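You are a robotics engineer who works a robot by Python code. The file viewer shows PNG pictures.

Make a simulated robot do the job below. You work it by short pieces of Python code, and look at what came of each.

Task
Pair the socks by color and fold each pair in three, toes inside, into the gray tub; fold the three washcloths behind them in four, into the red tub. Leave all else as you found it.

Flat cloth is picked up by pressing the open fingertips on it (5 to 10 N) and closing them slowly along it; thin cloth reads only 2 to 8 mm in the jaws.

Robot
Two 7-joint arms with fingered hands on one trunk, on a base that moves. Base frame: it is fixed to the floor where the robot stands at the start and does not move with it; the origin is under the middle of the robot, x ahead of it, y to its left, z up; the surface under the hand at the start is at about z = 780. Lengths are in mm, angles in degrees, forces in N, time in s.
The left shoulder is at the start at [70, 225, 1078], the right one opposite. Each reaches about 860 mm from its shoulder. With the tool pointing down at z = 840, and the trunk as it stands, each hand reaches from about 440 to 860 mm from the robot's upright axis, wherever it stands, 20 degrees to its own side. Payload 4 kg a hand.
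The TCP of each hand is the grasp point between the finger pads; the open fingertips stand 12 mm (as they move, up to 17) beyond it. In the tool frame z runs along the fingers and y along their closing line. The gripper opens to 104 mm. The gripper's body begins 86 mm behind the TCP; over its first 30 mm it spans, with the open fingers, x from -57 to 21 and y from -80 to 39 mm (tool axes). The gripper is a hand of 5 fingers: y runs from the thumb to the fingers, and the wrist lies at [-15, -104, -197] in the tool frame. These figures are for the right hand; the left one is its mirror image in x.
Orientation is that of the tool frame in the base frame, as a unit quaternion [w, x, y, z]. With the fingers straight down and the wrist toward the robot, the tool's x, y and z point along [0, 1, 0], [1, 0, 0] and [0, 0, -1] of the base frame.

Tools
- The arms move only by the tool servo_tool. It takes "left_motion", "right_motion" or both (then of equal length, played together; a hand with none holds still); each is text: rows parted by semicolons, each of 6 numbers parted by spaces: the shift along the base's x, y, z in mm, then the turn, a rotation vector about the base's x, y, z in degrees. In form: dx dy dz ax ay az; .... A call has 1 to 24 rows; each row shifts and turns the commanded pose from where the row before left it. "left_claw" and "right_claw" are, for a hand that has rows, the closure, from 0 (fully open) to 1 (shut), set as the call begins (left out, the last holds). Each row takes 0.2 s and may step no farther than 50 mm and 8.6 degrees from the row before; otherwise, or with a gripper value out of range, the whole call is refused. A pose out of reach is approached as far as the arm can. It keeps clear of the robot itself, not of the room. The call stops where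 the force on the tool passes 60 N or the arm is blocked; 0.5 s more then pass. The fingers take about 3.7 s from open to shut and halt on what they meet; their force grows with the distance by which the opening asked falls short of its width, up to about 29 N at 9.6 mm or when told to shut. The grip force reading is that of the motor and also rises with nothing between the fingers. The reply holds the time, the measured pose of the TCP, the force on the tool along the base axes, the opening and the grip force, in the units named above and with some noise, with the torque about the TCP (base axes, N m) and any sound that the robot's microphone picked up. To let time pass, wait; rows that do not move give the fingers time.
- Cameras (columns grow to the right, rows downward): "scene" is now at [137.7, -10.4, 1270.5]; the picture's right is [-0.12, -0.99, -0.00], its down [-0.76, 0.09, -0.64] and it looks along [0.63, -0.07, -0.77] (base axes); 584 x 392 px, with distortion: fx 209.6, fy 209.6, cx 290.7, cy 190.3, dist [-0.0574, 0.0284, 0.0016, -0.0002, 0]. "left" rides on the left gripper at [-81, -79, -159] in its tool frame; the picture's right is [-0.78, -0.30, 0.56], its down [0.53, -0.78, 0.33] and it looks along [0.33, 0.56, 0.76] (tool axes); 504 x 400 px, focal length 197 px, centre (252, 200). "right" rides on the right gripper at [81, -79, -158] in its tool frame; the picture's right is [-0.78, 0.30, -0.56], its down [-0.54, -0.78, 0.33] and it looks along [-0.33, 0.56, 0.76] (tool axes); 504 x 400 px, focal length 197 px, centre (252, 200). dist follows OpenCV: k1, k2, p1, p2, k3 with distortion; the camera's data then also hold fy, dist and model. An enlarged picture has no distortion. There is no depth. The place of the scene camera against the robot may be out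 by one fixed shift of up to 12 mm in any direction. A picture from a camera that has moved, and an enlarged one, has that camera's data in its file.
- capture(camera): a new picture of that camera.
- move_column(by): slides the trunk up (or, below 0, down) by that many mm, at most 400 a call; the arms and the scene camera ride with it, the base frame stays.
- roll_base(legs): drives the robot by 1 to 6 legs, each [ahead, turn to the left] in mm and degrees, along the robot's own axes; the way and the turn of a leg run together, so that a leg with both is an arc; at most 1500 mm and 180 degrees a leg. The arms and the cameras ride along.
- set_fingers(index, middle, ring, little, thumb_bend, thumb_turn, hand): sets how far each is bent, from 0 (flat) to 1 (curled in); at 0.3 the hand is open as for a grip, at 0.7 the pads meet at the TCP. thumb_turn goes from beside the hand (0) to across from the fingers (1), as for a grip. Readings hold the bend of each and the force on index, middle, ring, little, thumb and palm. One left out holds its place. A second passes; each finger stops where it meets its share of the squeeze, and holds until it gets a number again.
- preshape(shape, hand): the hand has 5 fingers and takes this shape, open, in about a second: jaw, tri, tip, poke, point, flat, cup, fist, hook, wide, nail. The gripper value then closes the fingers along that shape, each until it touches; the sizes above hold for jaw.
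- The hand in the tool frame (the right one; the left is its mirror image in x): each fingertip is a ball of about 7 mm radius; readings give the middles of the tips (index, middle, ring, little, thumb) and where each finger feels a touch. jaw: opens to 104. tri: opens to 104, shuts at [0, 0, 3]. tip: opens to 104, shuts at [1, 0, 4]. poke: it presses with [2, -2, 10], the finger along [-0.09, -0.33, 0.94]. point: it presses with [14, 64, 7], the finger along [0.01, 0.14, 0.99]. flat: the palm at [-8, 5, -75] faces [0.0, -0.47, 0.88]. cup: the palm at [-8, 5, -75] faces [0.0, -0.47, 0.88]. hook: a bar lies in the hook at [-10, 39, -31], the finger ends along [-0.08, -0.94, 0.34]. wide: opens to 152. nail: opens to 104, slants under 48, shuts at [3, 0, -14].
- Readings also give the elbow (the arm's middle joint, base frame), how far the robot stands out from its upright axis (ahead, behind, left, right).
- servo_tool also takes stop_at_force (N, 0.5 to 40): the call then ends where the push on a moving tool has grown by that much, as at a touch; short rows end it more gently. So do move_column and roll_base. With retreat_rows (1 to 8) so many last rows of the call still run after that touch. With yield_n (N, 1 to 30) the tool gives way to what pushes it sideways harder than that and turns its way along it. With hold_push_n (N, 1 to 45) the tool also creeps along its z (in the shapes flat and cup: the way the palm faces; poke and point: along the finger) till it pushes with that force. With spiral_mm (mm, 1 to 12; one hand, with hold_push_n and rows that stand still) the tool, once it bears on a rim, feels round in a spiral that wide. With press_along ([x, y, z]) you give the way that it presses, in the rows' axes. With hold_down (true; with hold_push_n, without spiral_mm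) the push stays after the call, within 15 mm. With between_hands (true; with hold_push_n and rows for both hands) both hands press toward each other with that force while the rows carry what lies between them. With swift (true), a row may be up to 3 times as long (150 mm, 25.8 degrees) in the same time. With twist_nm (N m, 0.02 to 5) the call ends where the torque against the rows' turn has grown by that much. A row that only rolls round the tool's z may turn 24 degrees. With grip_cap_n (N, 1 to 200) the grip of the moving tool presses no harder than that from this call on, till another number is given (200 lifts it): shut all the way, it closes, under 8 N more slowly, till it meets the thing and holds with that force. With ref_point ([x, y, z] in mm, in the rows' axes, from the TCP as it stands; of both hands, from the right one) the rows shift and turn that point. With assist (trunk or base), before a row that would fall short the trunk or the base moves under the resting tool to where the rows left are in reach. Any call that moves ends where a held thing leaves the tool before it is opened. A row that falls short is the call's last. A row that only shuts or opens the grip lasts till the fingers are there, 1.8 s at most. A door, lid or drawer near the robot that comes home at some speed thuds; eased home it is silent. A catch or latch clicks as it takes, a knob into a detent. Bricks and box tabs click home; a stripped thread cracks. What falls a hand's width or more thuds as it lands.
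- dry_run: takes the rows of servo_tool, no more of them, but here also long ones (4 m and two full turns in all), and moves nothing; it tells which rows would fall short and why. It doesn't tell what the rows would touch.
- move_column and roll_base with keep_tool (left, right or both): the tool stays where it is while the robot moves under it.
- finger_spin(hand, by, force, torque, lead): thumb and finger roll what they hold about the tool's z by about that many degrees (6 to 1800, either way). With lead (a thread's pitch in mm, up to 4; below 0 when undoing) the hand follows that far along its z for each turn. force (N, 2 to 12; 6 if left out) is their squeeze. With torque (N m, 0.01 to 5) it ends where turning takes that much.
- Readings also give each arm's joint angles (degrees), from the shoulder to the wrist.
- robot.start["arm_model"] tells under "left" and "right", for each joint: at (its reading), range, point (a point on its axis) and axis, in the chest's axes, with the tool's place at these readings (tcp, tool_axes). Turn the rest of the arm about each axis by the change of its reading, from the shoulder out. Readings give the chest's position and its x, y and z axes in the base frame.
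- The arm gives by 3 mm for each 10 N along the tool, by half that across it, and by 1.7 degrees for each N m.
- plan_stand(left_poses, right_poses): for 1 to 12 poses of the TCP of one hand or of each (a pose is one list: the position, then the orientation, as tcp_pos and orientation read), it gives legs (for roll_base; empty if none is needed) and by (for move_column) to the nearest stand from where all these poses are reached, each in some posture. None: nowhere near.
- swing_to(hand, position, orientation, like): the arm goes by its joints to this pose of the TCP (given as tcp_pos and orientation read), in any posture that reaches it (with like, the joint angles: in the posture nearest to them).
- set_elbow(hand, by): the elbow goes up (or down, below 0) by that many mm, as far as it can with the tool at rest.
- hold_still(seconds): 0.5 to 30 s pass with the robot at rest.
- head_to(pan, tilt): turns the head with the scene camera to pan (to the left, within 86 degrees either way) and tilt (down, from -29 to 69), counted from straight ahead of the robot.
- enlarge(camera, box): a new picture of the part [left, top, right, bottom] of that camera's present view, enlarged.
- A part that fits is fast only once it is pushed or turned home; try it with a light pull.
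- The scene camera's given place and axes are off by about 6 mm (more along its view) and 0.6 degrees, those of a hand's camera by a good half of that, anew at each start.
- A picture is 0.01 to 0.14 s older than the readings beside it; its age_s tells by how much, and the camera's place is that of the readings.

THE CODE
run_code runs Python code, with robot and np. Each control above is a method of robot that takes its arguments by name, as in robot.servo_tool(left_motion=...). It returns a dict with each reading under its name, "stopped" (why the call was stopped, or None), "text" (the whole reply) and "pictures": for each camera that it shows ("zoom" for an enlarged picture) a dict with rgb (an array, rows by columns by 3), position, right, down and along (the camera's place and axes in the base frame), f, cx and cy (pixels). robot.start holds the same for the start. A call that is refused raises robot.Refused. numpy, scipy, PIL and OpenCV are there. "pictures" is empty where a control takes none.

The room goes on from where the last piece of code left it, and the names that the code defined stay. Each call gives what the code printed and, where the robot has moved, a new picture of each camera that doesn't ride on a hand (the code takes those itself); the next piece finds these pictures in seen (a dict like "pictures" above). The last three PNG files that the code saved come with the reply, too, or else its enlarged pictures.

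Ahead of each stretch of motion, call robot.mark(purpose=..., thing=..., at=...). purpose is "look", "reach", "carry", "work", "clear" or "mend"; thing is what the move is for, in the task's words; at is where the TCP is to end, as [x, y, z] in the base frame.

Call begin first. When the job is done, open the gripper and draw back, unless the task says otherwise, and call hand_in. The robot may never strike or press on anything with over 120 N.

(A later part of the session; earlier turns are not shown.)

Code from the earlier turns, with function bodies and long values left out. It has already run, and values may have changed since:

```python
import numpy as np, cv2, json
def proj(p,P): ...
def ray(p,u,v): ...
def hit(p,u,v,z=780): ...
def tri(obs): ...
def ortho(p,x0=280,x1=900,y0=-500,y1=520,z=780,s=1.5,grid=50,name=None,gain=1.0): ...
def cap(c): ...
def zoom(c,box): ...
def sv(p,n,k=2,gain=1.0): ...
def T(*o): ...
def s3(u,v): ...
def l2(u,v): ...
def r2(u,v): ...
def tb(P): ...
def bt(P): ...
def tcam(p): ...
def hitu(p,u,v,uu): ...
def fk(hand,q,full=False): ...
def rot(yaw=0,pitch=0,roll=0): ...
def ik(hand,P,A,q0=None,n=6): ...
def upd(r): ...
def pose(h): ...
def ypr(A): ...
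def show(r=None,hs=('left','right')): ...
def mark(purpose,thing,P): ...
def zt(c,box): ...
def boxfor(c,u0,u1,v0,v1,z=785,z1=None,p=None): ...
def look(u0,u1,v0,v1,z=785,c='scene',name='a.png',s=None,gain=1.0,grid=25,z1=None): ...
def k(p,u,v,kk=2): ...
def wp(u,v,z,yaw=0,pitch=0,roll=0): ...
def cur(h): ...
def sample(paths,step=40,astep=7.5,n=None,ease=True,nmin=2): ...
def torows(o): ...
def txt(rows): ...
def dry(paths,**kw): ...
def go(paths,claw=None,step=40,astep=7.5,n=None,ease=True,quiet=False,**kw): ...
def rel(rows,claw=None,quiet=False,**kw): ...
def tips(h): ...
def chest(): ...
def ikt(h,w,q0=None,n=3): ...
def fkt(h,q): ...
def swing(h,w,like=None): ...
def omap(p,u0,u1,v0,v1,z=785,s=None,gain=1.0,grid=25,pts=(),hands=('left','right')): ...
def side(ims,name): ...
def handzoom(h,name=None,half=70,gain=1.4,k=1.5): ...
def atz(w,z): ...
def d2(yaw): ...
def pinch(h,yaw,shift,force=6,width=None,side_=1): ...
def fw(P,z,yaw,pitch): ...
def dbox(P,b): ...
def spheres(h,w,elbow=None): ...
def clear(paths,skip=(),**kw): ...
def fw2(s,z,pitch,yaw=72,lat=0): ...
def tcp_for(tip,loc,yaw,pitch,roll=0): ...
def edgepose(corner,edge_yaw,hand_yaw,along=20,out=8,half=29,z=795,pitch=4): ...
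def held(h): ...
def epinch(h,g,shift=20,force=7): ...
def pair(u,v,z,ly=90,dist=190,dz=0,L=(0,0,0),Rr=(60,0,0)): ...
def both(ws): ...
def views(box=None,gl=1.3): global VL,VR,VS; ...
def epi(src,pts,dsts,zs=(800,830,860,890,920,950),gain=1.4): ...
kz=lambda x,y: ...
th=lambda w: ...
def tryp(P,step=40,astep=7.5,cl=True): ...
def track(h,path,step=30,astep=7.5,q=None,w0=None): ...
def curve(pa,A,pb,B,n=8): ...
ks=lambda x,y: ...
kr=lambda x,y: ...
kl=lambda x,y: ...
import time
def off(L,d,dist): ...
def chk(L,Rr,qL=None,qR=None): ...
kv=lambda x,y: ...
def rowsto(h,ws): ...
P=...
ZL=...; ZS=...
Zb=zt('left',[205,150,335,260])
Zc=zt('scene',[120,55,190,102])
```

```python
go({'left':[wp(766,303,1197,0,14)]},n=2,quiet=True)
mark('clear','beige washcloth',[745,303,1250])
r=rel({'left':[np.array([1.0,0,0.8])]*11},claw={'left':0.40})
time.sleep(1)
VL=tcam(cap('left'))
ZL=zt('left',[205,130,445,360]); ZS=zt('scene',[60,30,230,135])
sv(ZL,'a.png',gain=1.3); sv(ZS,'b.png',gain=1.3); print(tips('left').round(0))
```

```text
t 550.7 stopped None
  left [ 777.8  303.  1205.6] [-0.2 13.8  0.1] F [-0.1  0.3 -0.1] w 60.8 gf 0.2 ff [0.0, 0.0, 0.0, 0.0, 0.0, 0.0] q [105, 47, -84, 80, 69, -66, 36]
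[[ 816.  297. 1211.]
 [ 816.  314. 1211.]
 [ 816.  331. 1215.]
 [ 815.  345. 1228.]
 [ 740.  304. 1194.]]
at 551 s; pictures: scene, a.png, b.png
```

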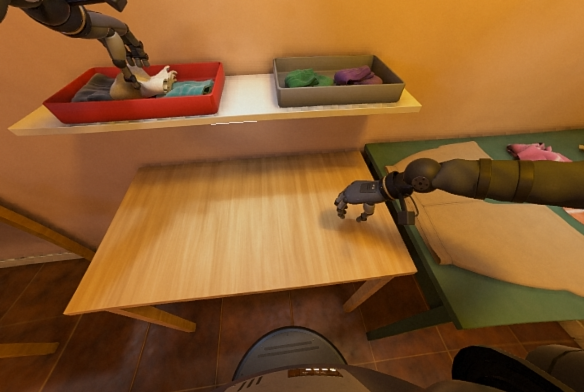

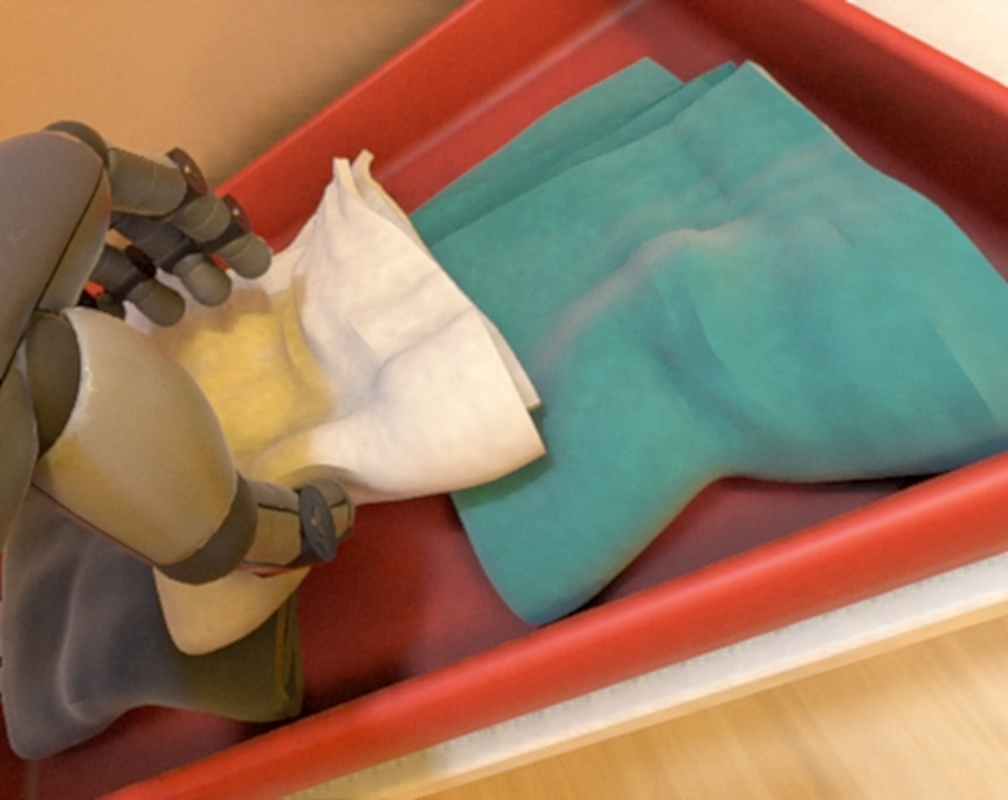

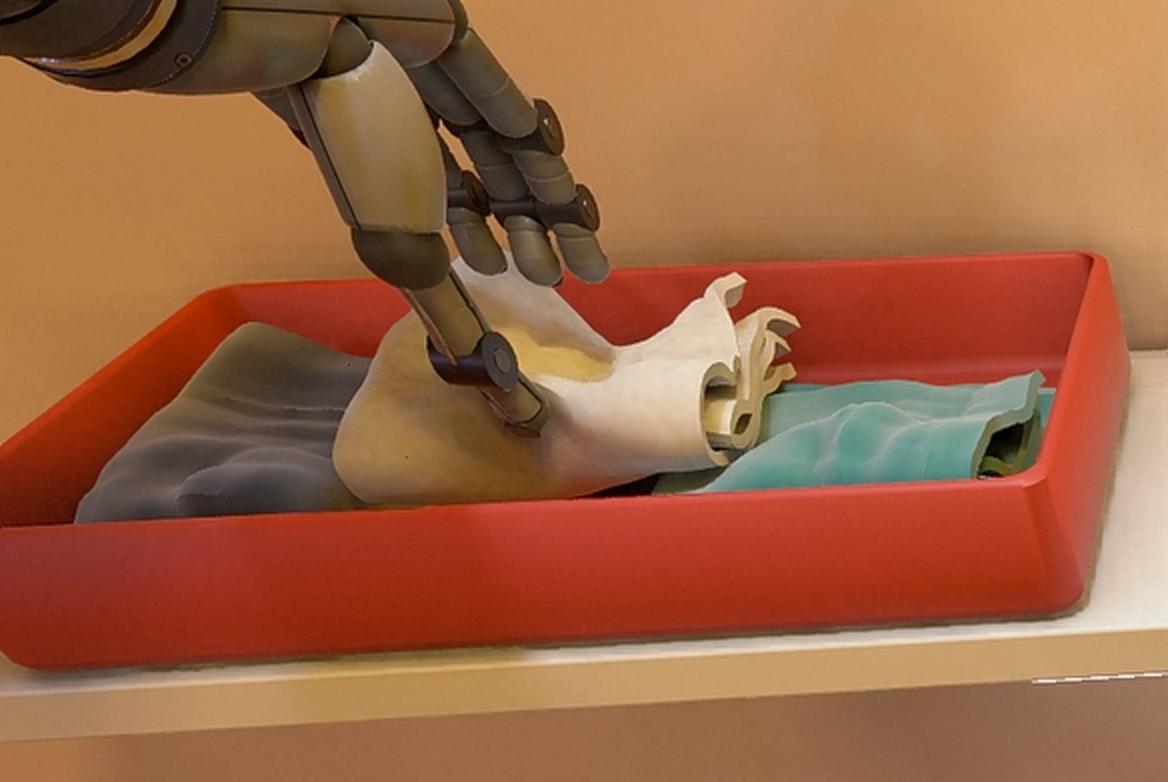

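```python
P={'left':[wp(764,303,1218,0,12),wp(752,303,1255,0,8)]}
if tryp(P,step=15):
    go(P,step=15)
    time.sleep(1.5)
    VL=tcam(cap('left')); sv(VL,'c.png',gain=1.2)
    ZL=zt('left',[185,130,425,360]); ZS=zt('scene',[60,30,230,135])
    sv(ZL,'a.png',gain=1.2); sv(ZS,'b.png',gain=1.3)
```

```text
left {'red': (45, 0)}
6 ok
t 552.4 stopped None
  left [ 752.1  302.9 1255.2] [ 0.5  8.1 -0.3] F [-1.1  0.1  0.8] w 60.8 gf 0.1 ff [0.1, 0.0, 0.1, 0.1, 0.1, 0.0] q [112, 45, -83, 76, 76, -76, 32]
at 552 s; pictures: scene, c.png, a.png, b.png
```

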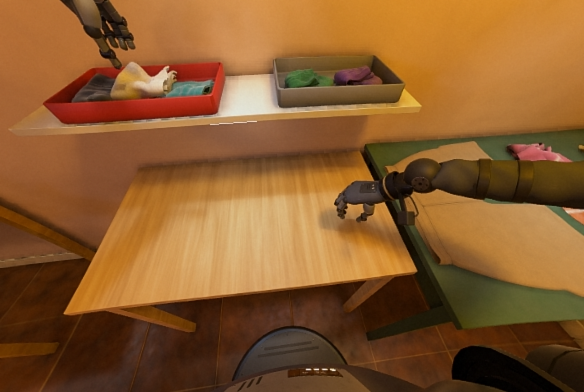

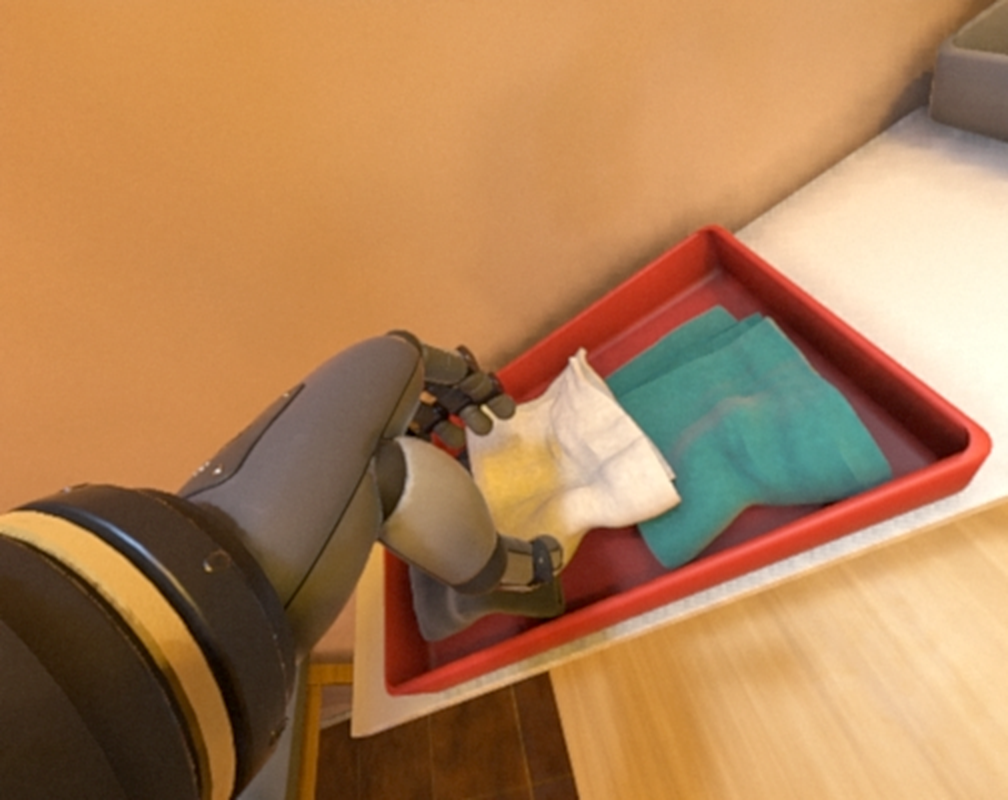

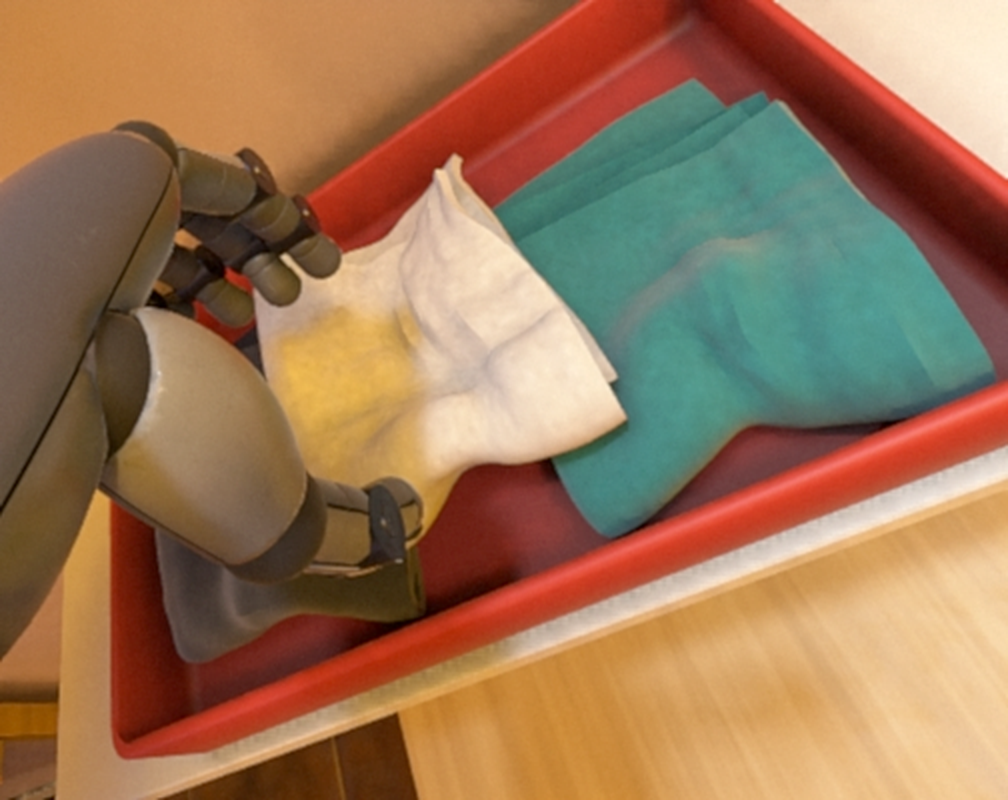

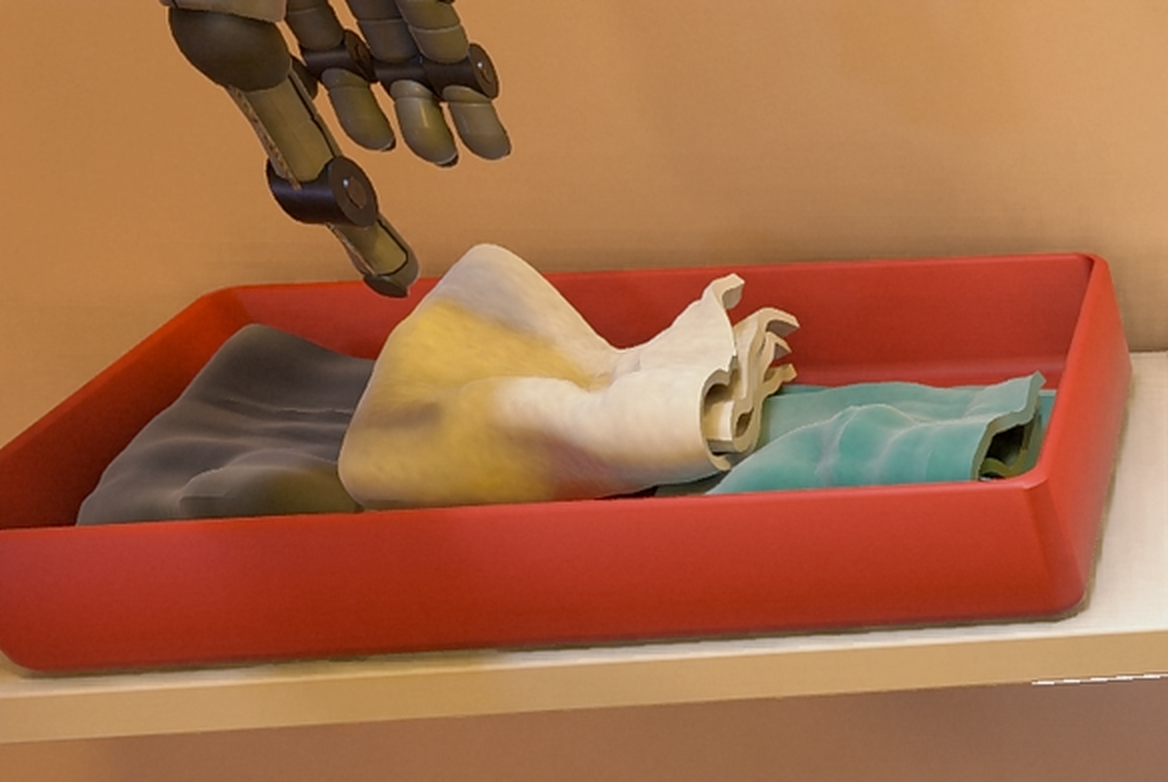

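```python
VL0=VL; ZL0=ZL
P={'left':[wp(742,380,1268,0,10),wp(738,470,1270,-4,14)]}
if tryp(P,step=30):
    mark('clear','beige washcloth',[738,470,1270])
    go(P,step=30)
    VL=tcam(cap('left')); sv(VL,'c.png',gain=1.2)
    ZL=zt('left',boxfor('left',715,895,225,400,1160,1215)); ZS=zt('scene',[95,45,195,112])
    sv(ZL,'a.png',gain=1.1); sv(ZS,'b.png',gain=1.2)
```

```text
left {}
8 ok
t 554.4 stopped None
  left [ 738.2  470.  1269.6] [-4.2 14.1  0.2] F [-0.8 -1.4  0.6] w 60.8 gf 0.0 ff [0.0, 0.0, 0.1, 0.1, 0.1, 0.1] q [109, 58, -77, 66, 84, -70, 3]
at 554 s; pictures: scene, c.png, a.png, b.png
```

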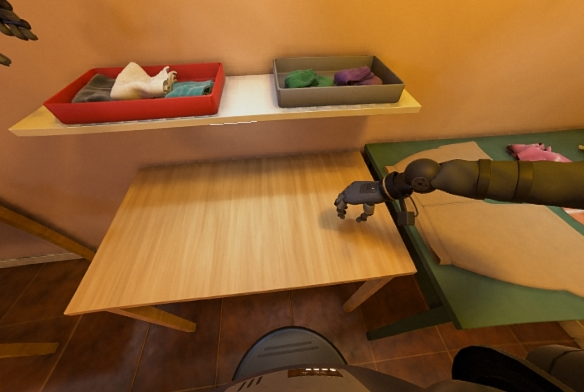

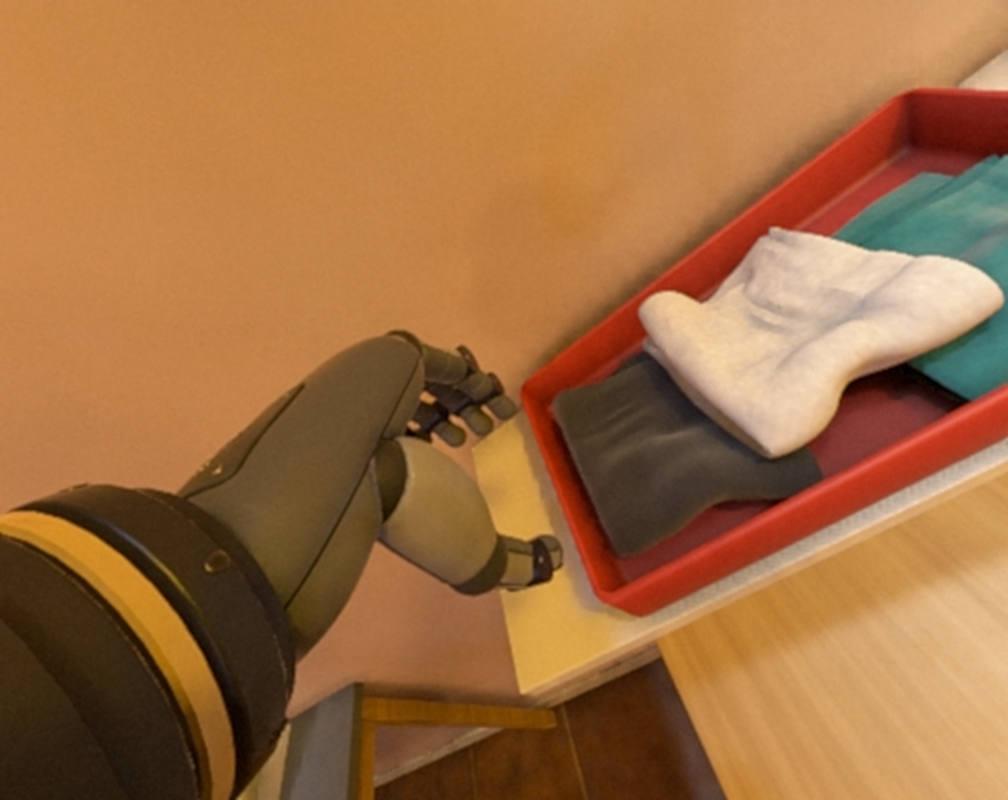

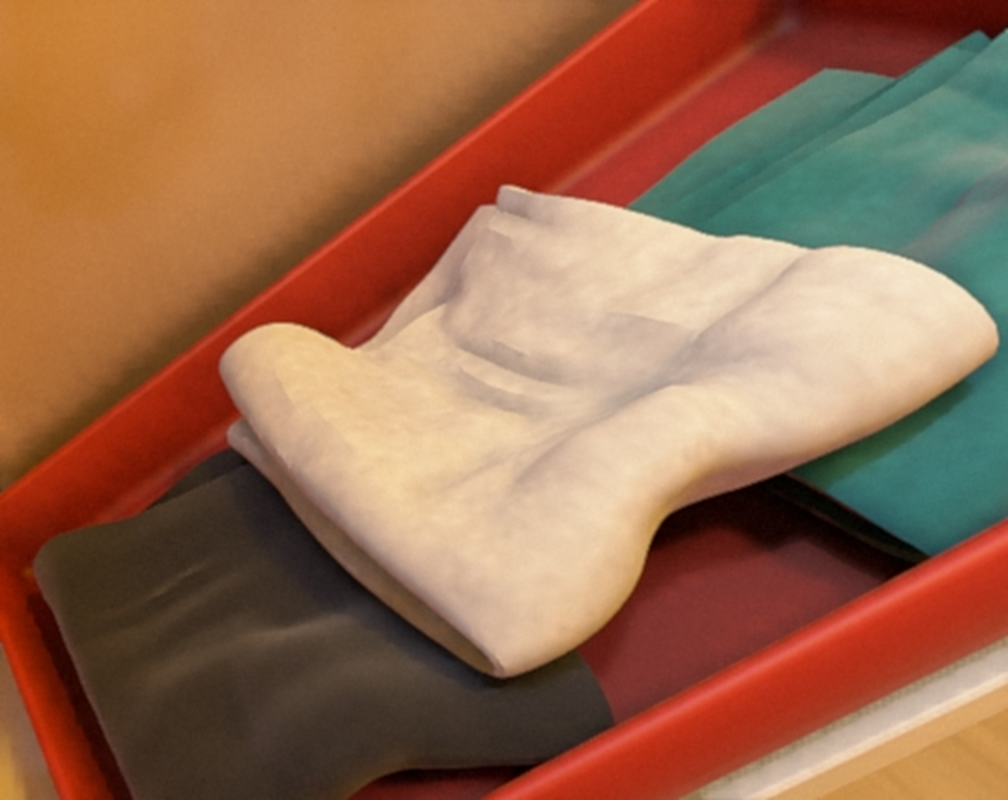

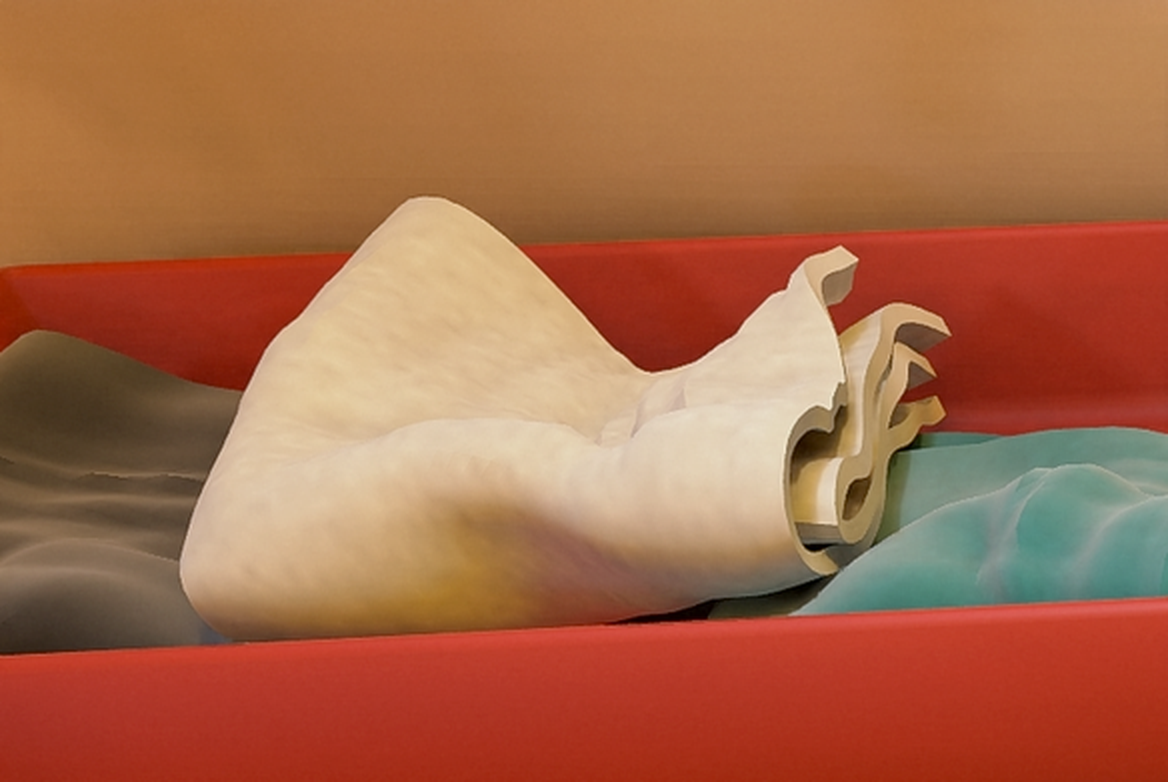

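```python
print('far left top'); T(k(ZL,262,332),k(ZS,428,200))
print('far mid top'); T(k(ZL,358,350),k(ZS,645,372))
print('far right top'); T(k(ZL,480,208),k(ZS,838,248),k(ZL0,436,175))
print('near right'); T(k(ZL,997,345),k(ZS,790,520),k(ZL0,625,420))
print('near left'); T(k(ZL,500,665),k(ZS,183,570))
print('nose mid'); T(k(ZL,680,490),k(ZS,500,500),k(ZL0,455,478))
for z_ in (1170,1180): print('far left low',hit(*k(ZL,230,432),z=z_).round(0))
omap(ZL,700,900,200,420,z=1188,s=4,gain=1.0,hands=()).save('a.png')
```

```text
far left top
[ 851.  348. 1208.] [array([-0.3, -4.7]), array([-2.2,  6.6])]
far mid top
[ 857.  322. 1169.] [array([-0.1, -3.6]), array([-1.9,  4.9])]
far right top
[ 857.  268. 1189.] [array([ 4.9, -8.6]), array([-1.5, 15.8]), array([-4.3, -2.2])]
near right
[ 732.  248. 1184.] [array([ 6.8, -8.1]), array([-5.1,  9.7]), array([-2.1, -3. ])]
near left
[ 726.  363. 1184.] [array([ 0.6, -6.1]), array([-5.4,  5.5])]
nose mid
[ 738.  306. 1187.] [array([ 8.2, -8.4]), array([-6.2, 12.5]), array([-3.8, -3.7])]
far left low [ 857.  374. 1170.]
far left low [ 847.  375. 1180.]
at 554 s; pictures: a.png
```

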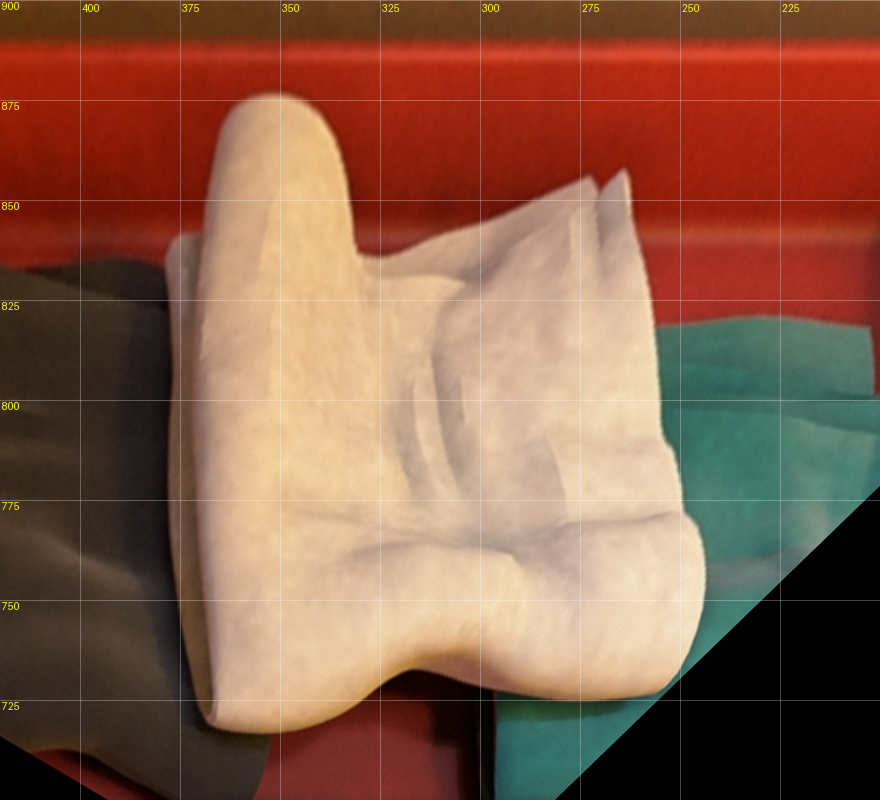

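```python
P={'left':[wp(772,390,1262,-2,8),wp(798,342,1240,0,3),wp(801,338,1222,0,2)]}
if tryp(P,step=28):
    mark('work','beige washcloth',[801,347,1180])
    go(P,step=28,quiet=True)
    r=rel({'left':[np.array([0,1.1,-5.0])]*9},stop_at_force=5)
    print(tips('left').round(0))
    ZL=zt('left',[185,130,425,360]); ZS=zt('scene',[60,30,230,135])
    sv(ZL,'a.png',gain=1.2); sv(ZS,'b.png',gain=1.3)
```

```text
left {'red': (55, 6)}
8 ok
t 558.6 stopped None
  left [ 800.6  347.5 1178.9] [0.1 2.1 0.1] F [-1.  -0.5  3.8] w 62.4 gf 0.0 ff [0.0, 0.0, 0.0, 0.0, 0.0, 0.0] q [104, 40, -84, 58, 79, -71, 18]
[[ 839.  341. 1176.]
 [ 839.  358. 1176.]
 [ 840.  376. 1181.]
 [ 841.  390. 1193.]
 [ 762.  348. 1175.]]
at 559 s; pictures: scene, a.png, b.png
```

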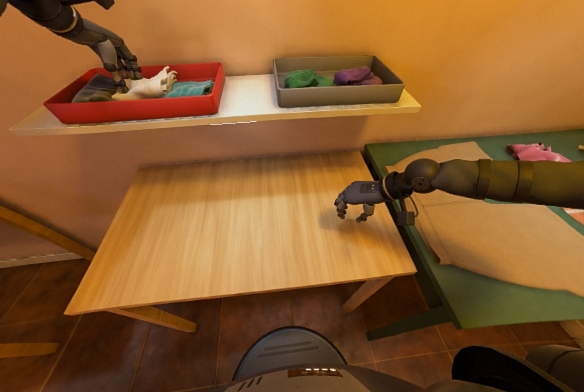

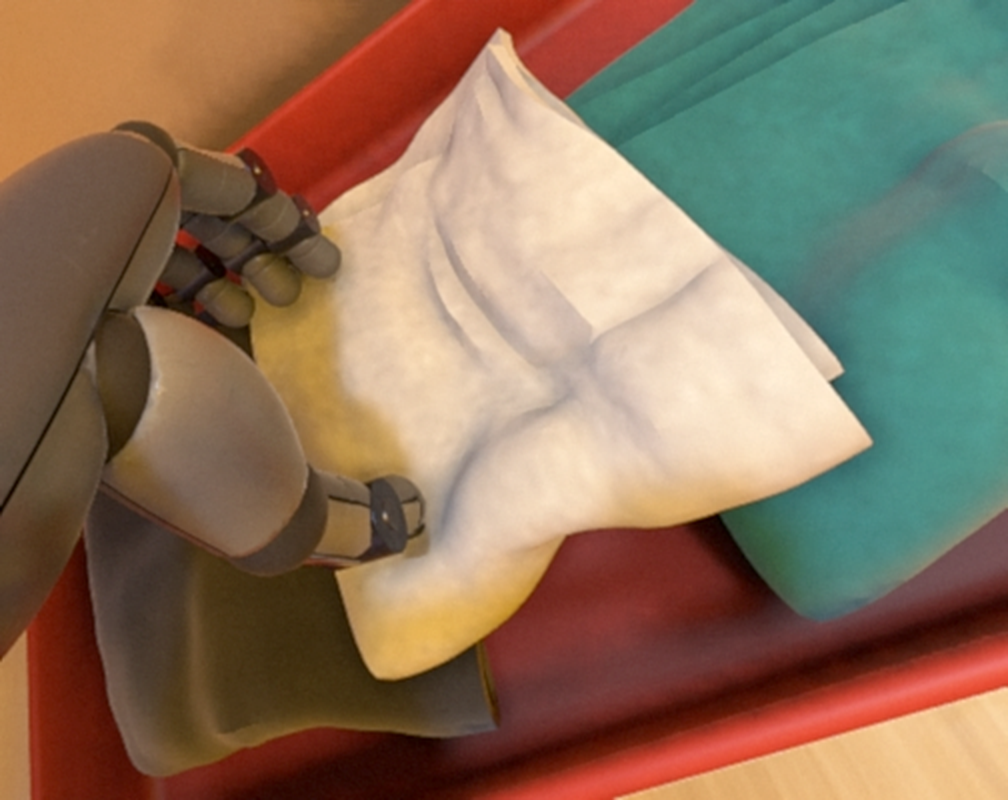

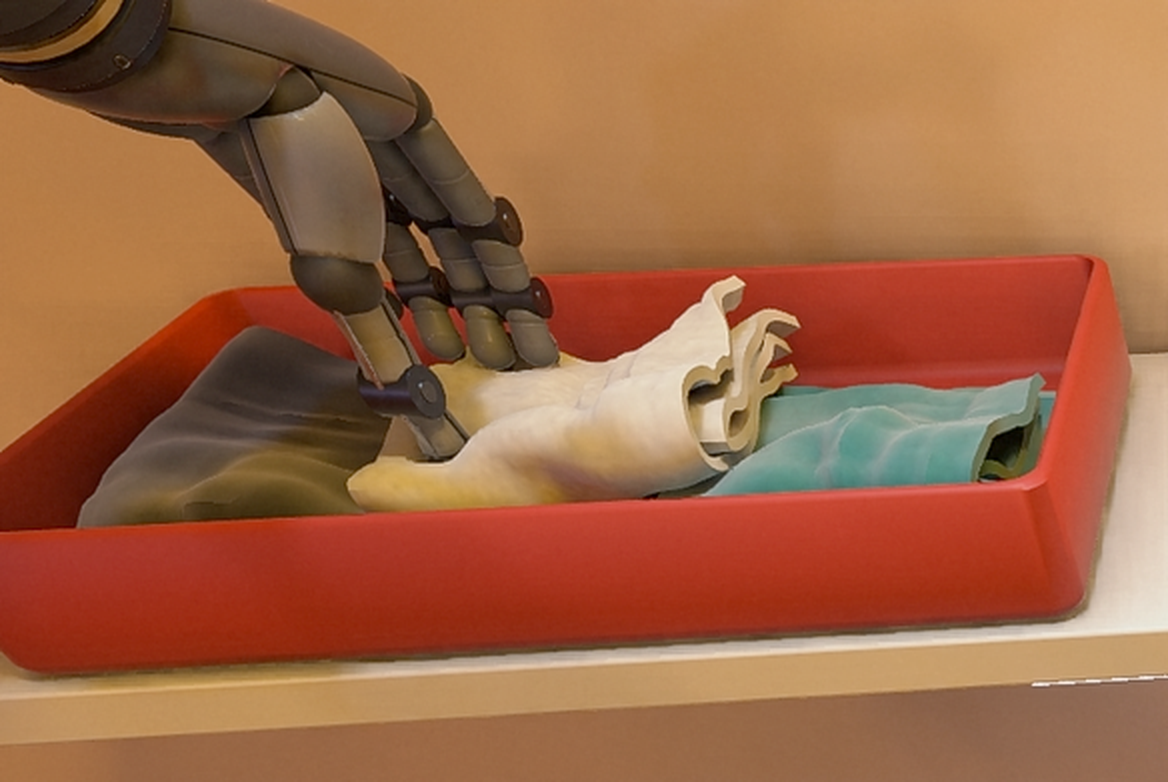

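```python
mark('clear','beige washcloth',[760,400,1268])
P={'left':[wp(800,349,1222,0,3),wp(785,368,1252,0,6),wp(755,410,1270,-2,11)]}
if tryp(P,step=22):
    go(P,step=22)
    time.sleep(2)
    VL=tcam(cap('left')); sv(VL,'c.png',gain=1.2)
    ZL=zt('left',boxfor('left',715,895,225,400,1160,1215)); ZS=zt('scene',[95,45,195,112])
    sv(ZL,'a.png',gain=1.1); sv(ZS,'b.png',gain=1.2)
```

```text
left {'shelf': (64, 0), 'red': (12, 0)}
9 ok
t 561.0 stopped None
  left [ 755.5  410.6 1268.1] [-2.3 11.  -0.2] F [-1.   0.5  0.6] w 63.4 gf 0.1 ff [0.1, 0.0, 0.1, 0.0, 0.0, 0.0] q [111, 52, -80, 66, 82, -72, 12]
at 561 s; pictures: scene, c.png, a.png, b.png
```

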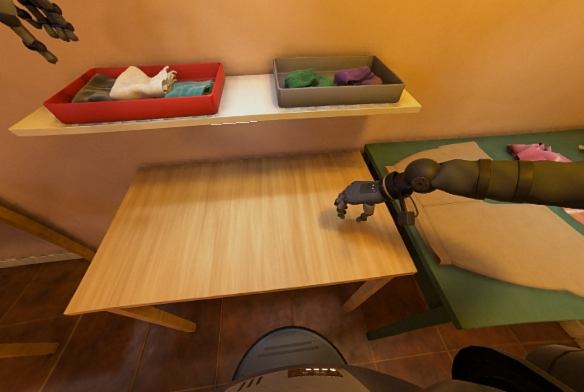

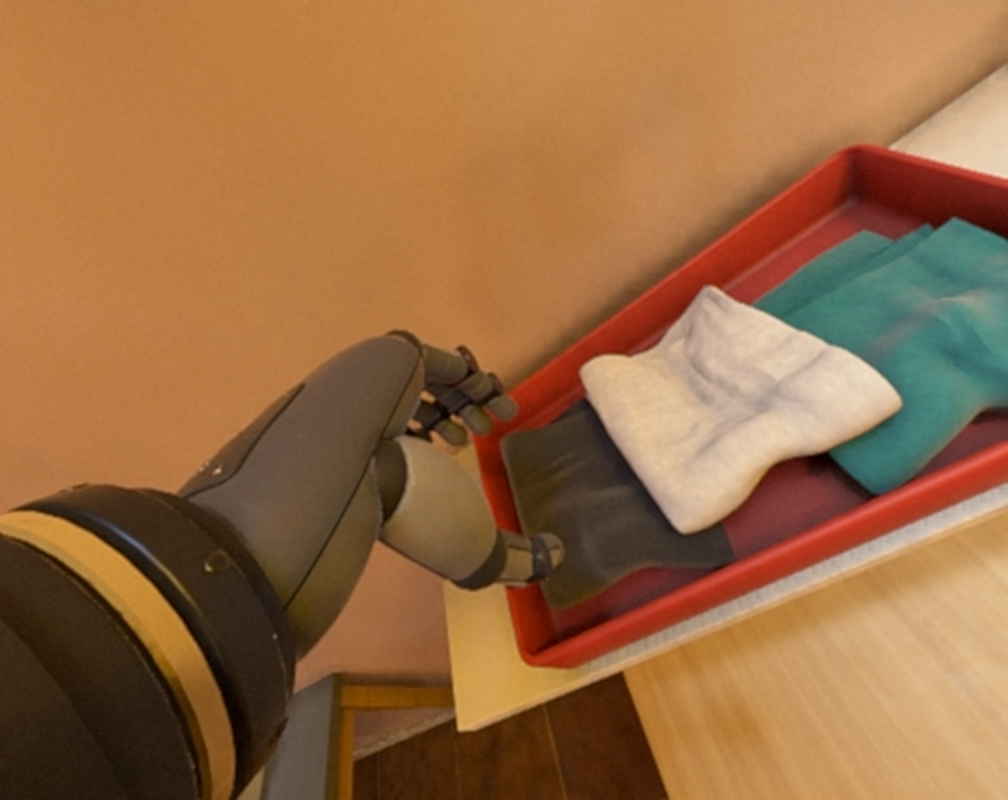

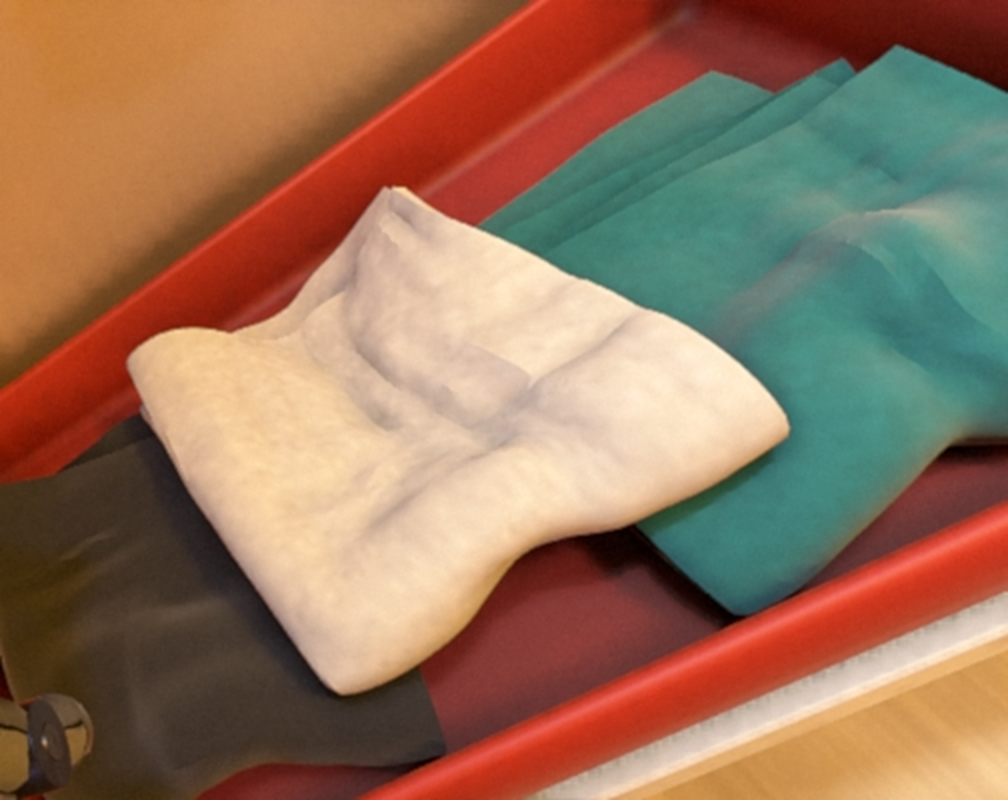

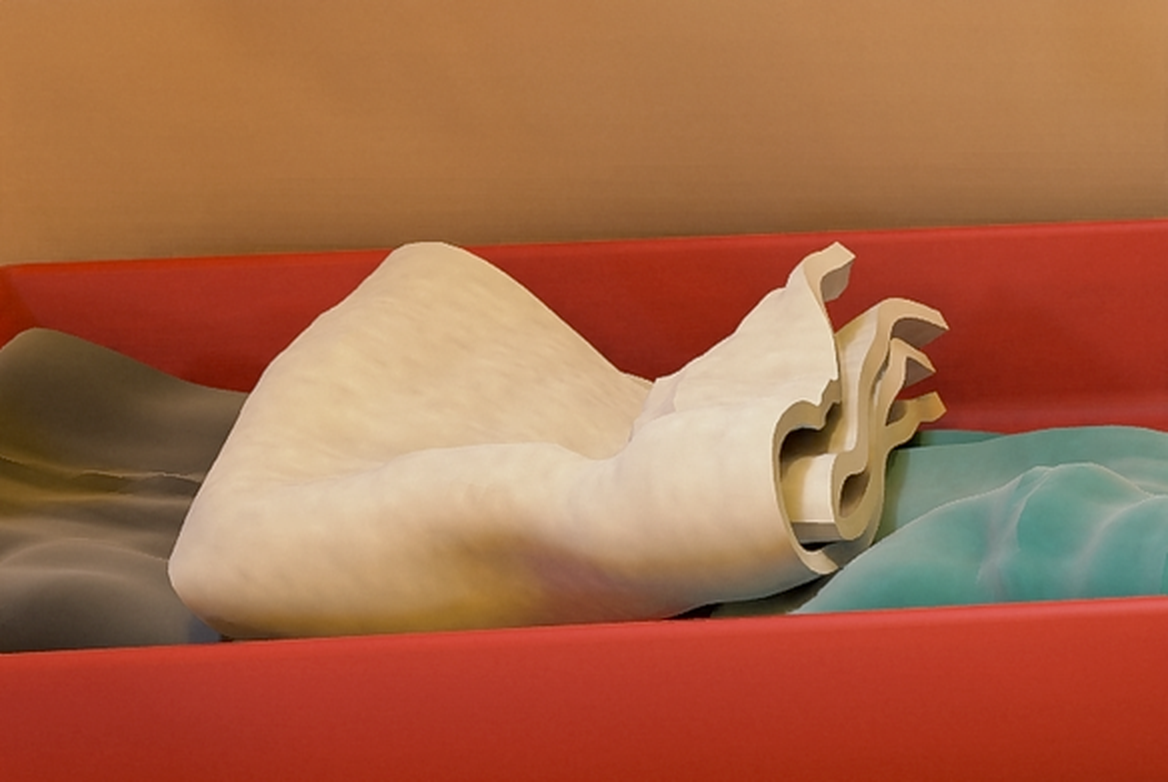

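```python
P={'left':[wp(680,410,1275,-3,11),wp(600,405,1255,-5,10),wp(560,400,1215,-6,8)],'right':[wp(505,-205,910,62,0),wp(490,-210,925,62,0),wp(480,-213,935,62,0)]}
if tryp(P,step=25):
    mark('clear','washcloths',[560,400,1215])
    go(P,claw={'left':0.0,'right':0.0},step=25)
    time.sleep(1)
    sv(zt('scene',[30,40,240,140]),'a.png',gain=1.2); sv(zt('scene',[262,35,422,125]),'b.png',gain=1.2)
    sv(cap('scene'),'c.png',gain=1.1)
```

```text
left {}
right {}
hands (571, 7)
11 ok
t 563.4 stopped None
  left [ 559.8  399.8 1214.6] [-5.9  8.  -0.1] F [0.7 0.1 0.9] w 95.0 gf 0.1 ff [0.0, 0.0, 0.0, 0.0, 0.0, 0.0] q [111, 83, -77, 113, 87, -79, 25]
  right [ 480.  -212.6  934.9] [62.1  0.   0.3] F [ 0.5 -0.7 -0.9] w 98.9 gf 0.2 ff [0.0, 0.1, 0.0, 0.0, 0.0, 0.1] q [103, 77, -121, 127, 92, -38, -18]
at 565 s; pictures: scene, a.png, b.png, c.png
```

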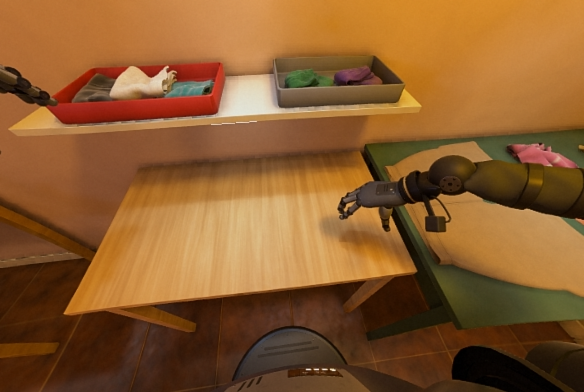

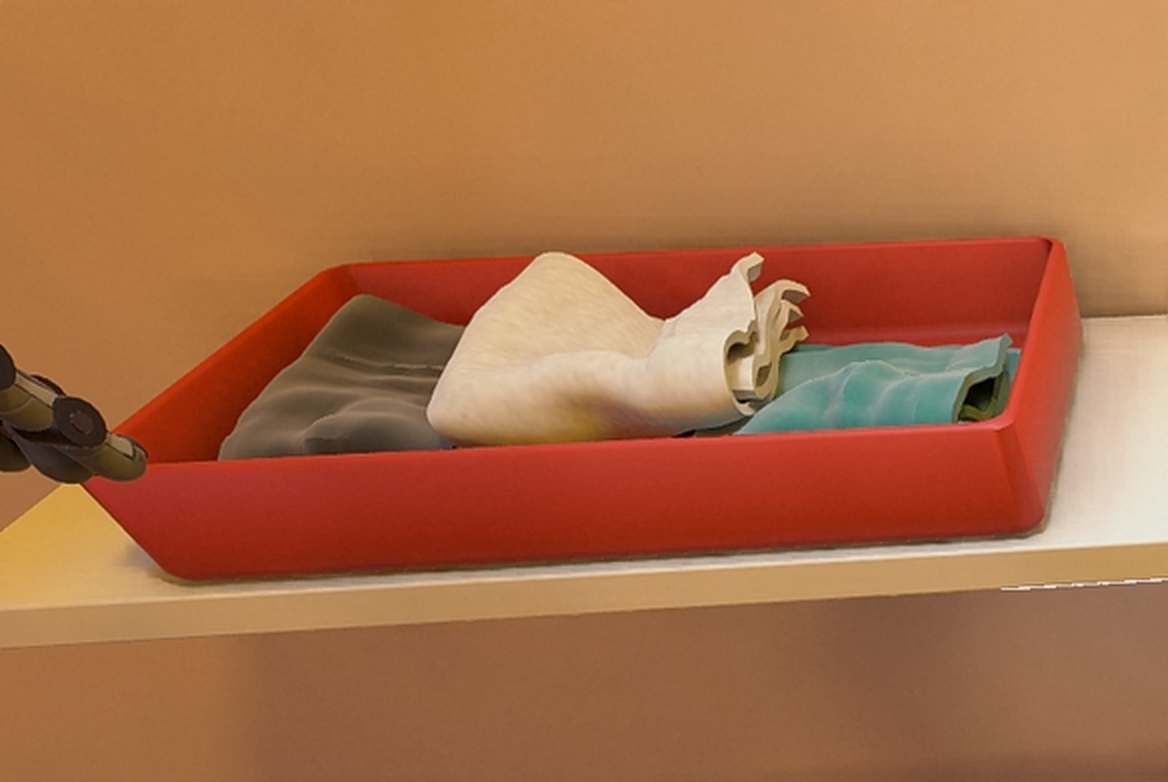

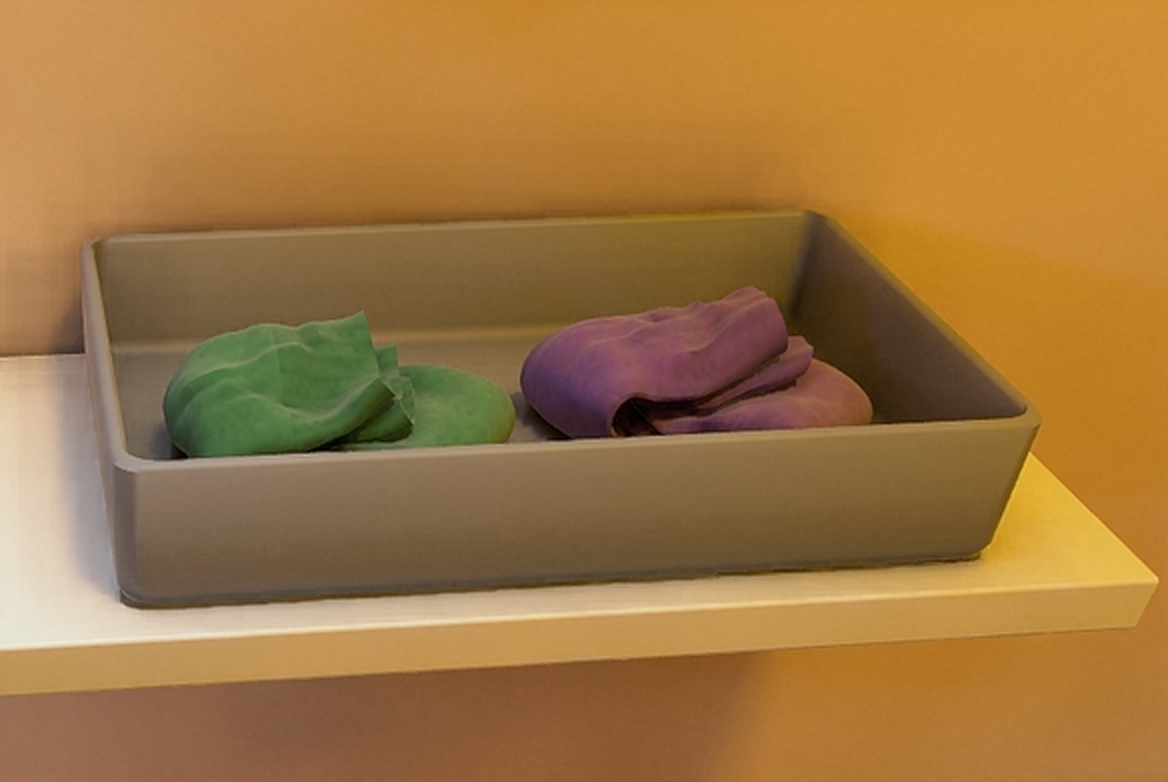

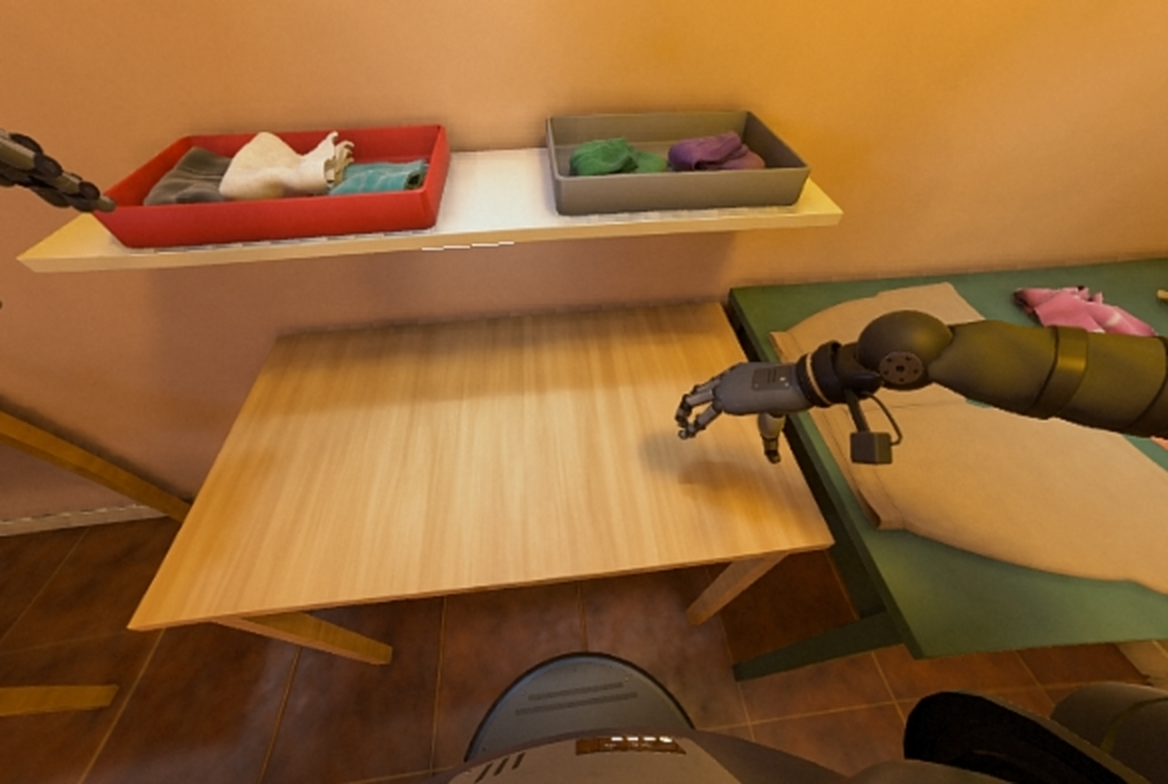

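Request:
hand_in()

```text
Handed in.
```

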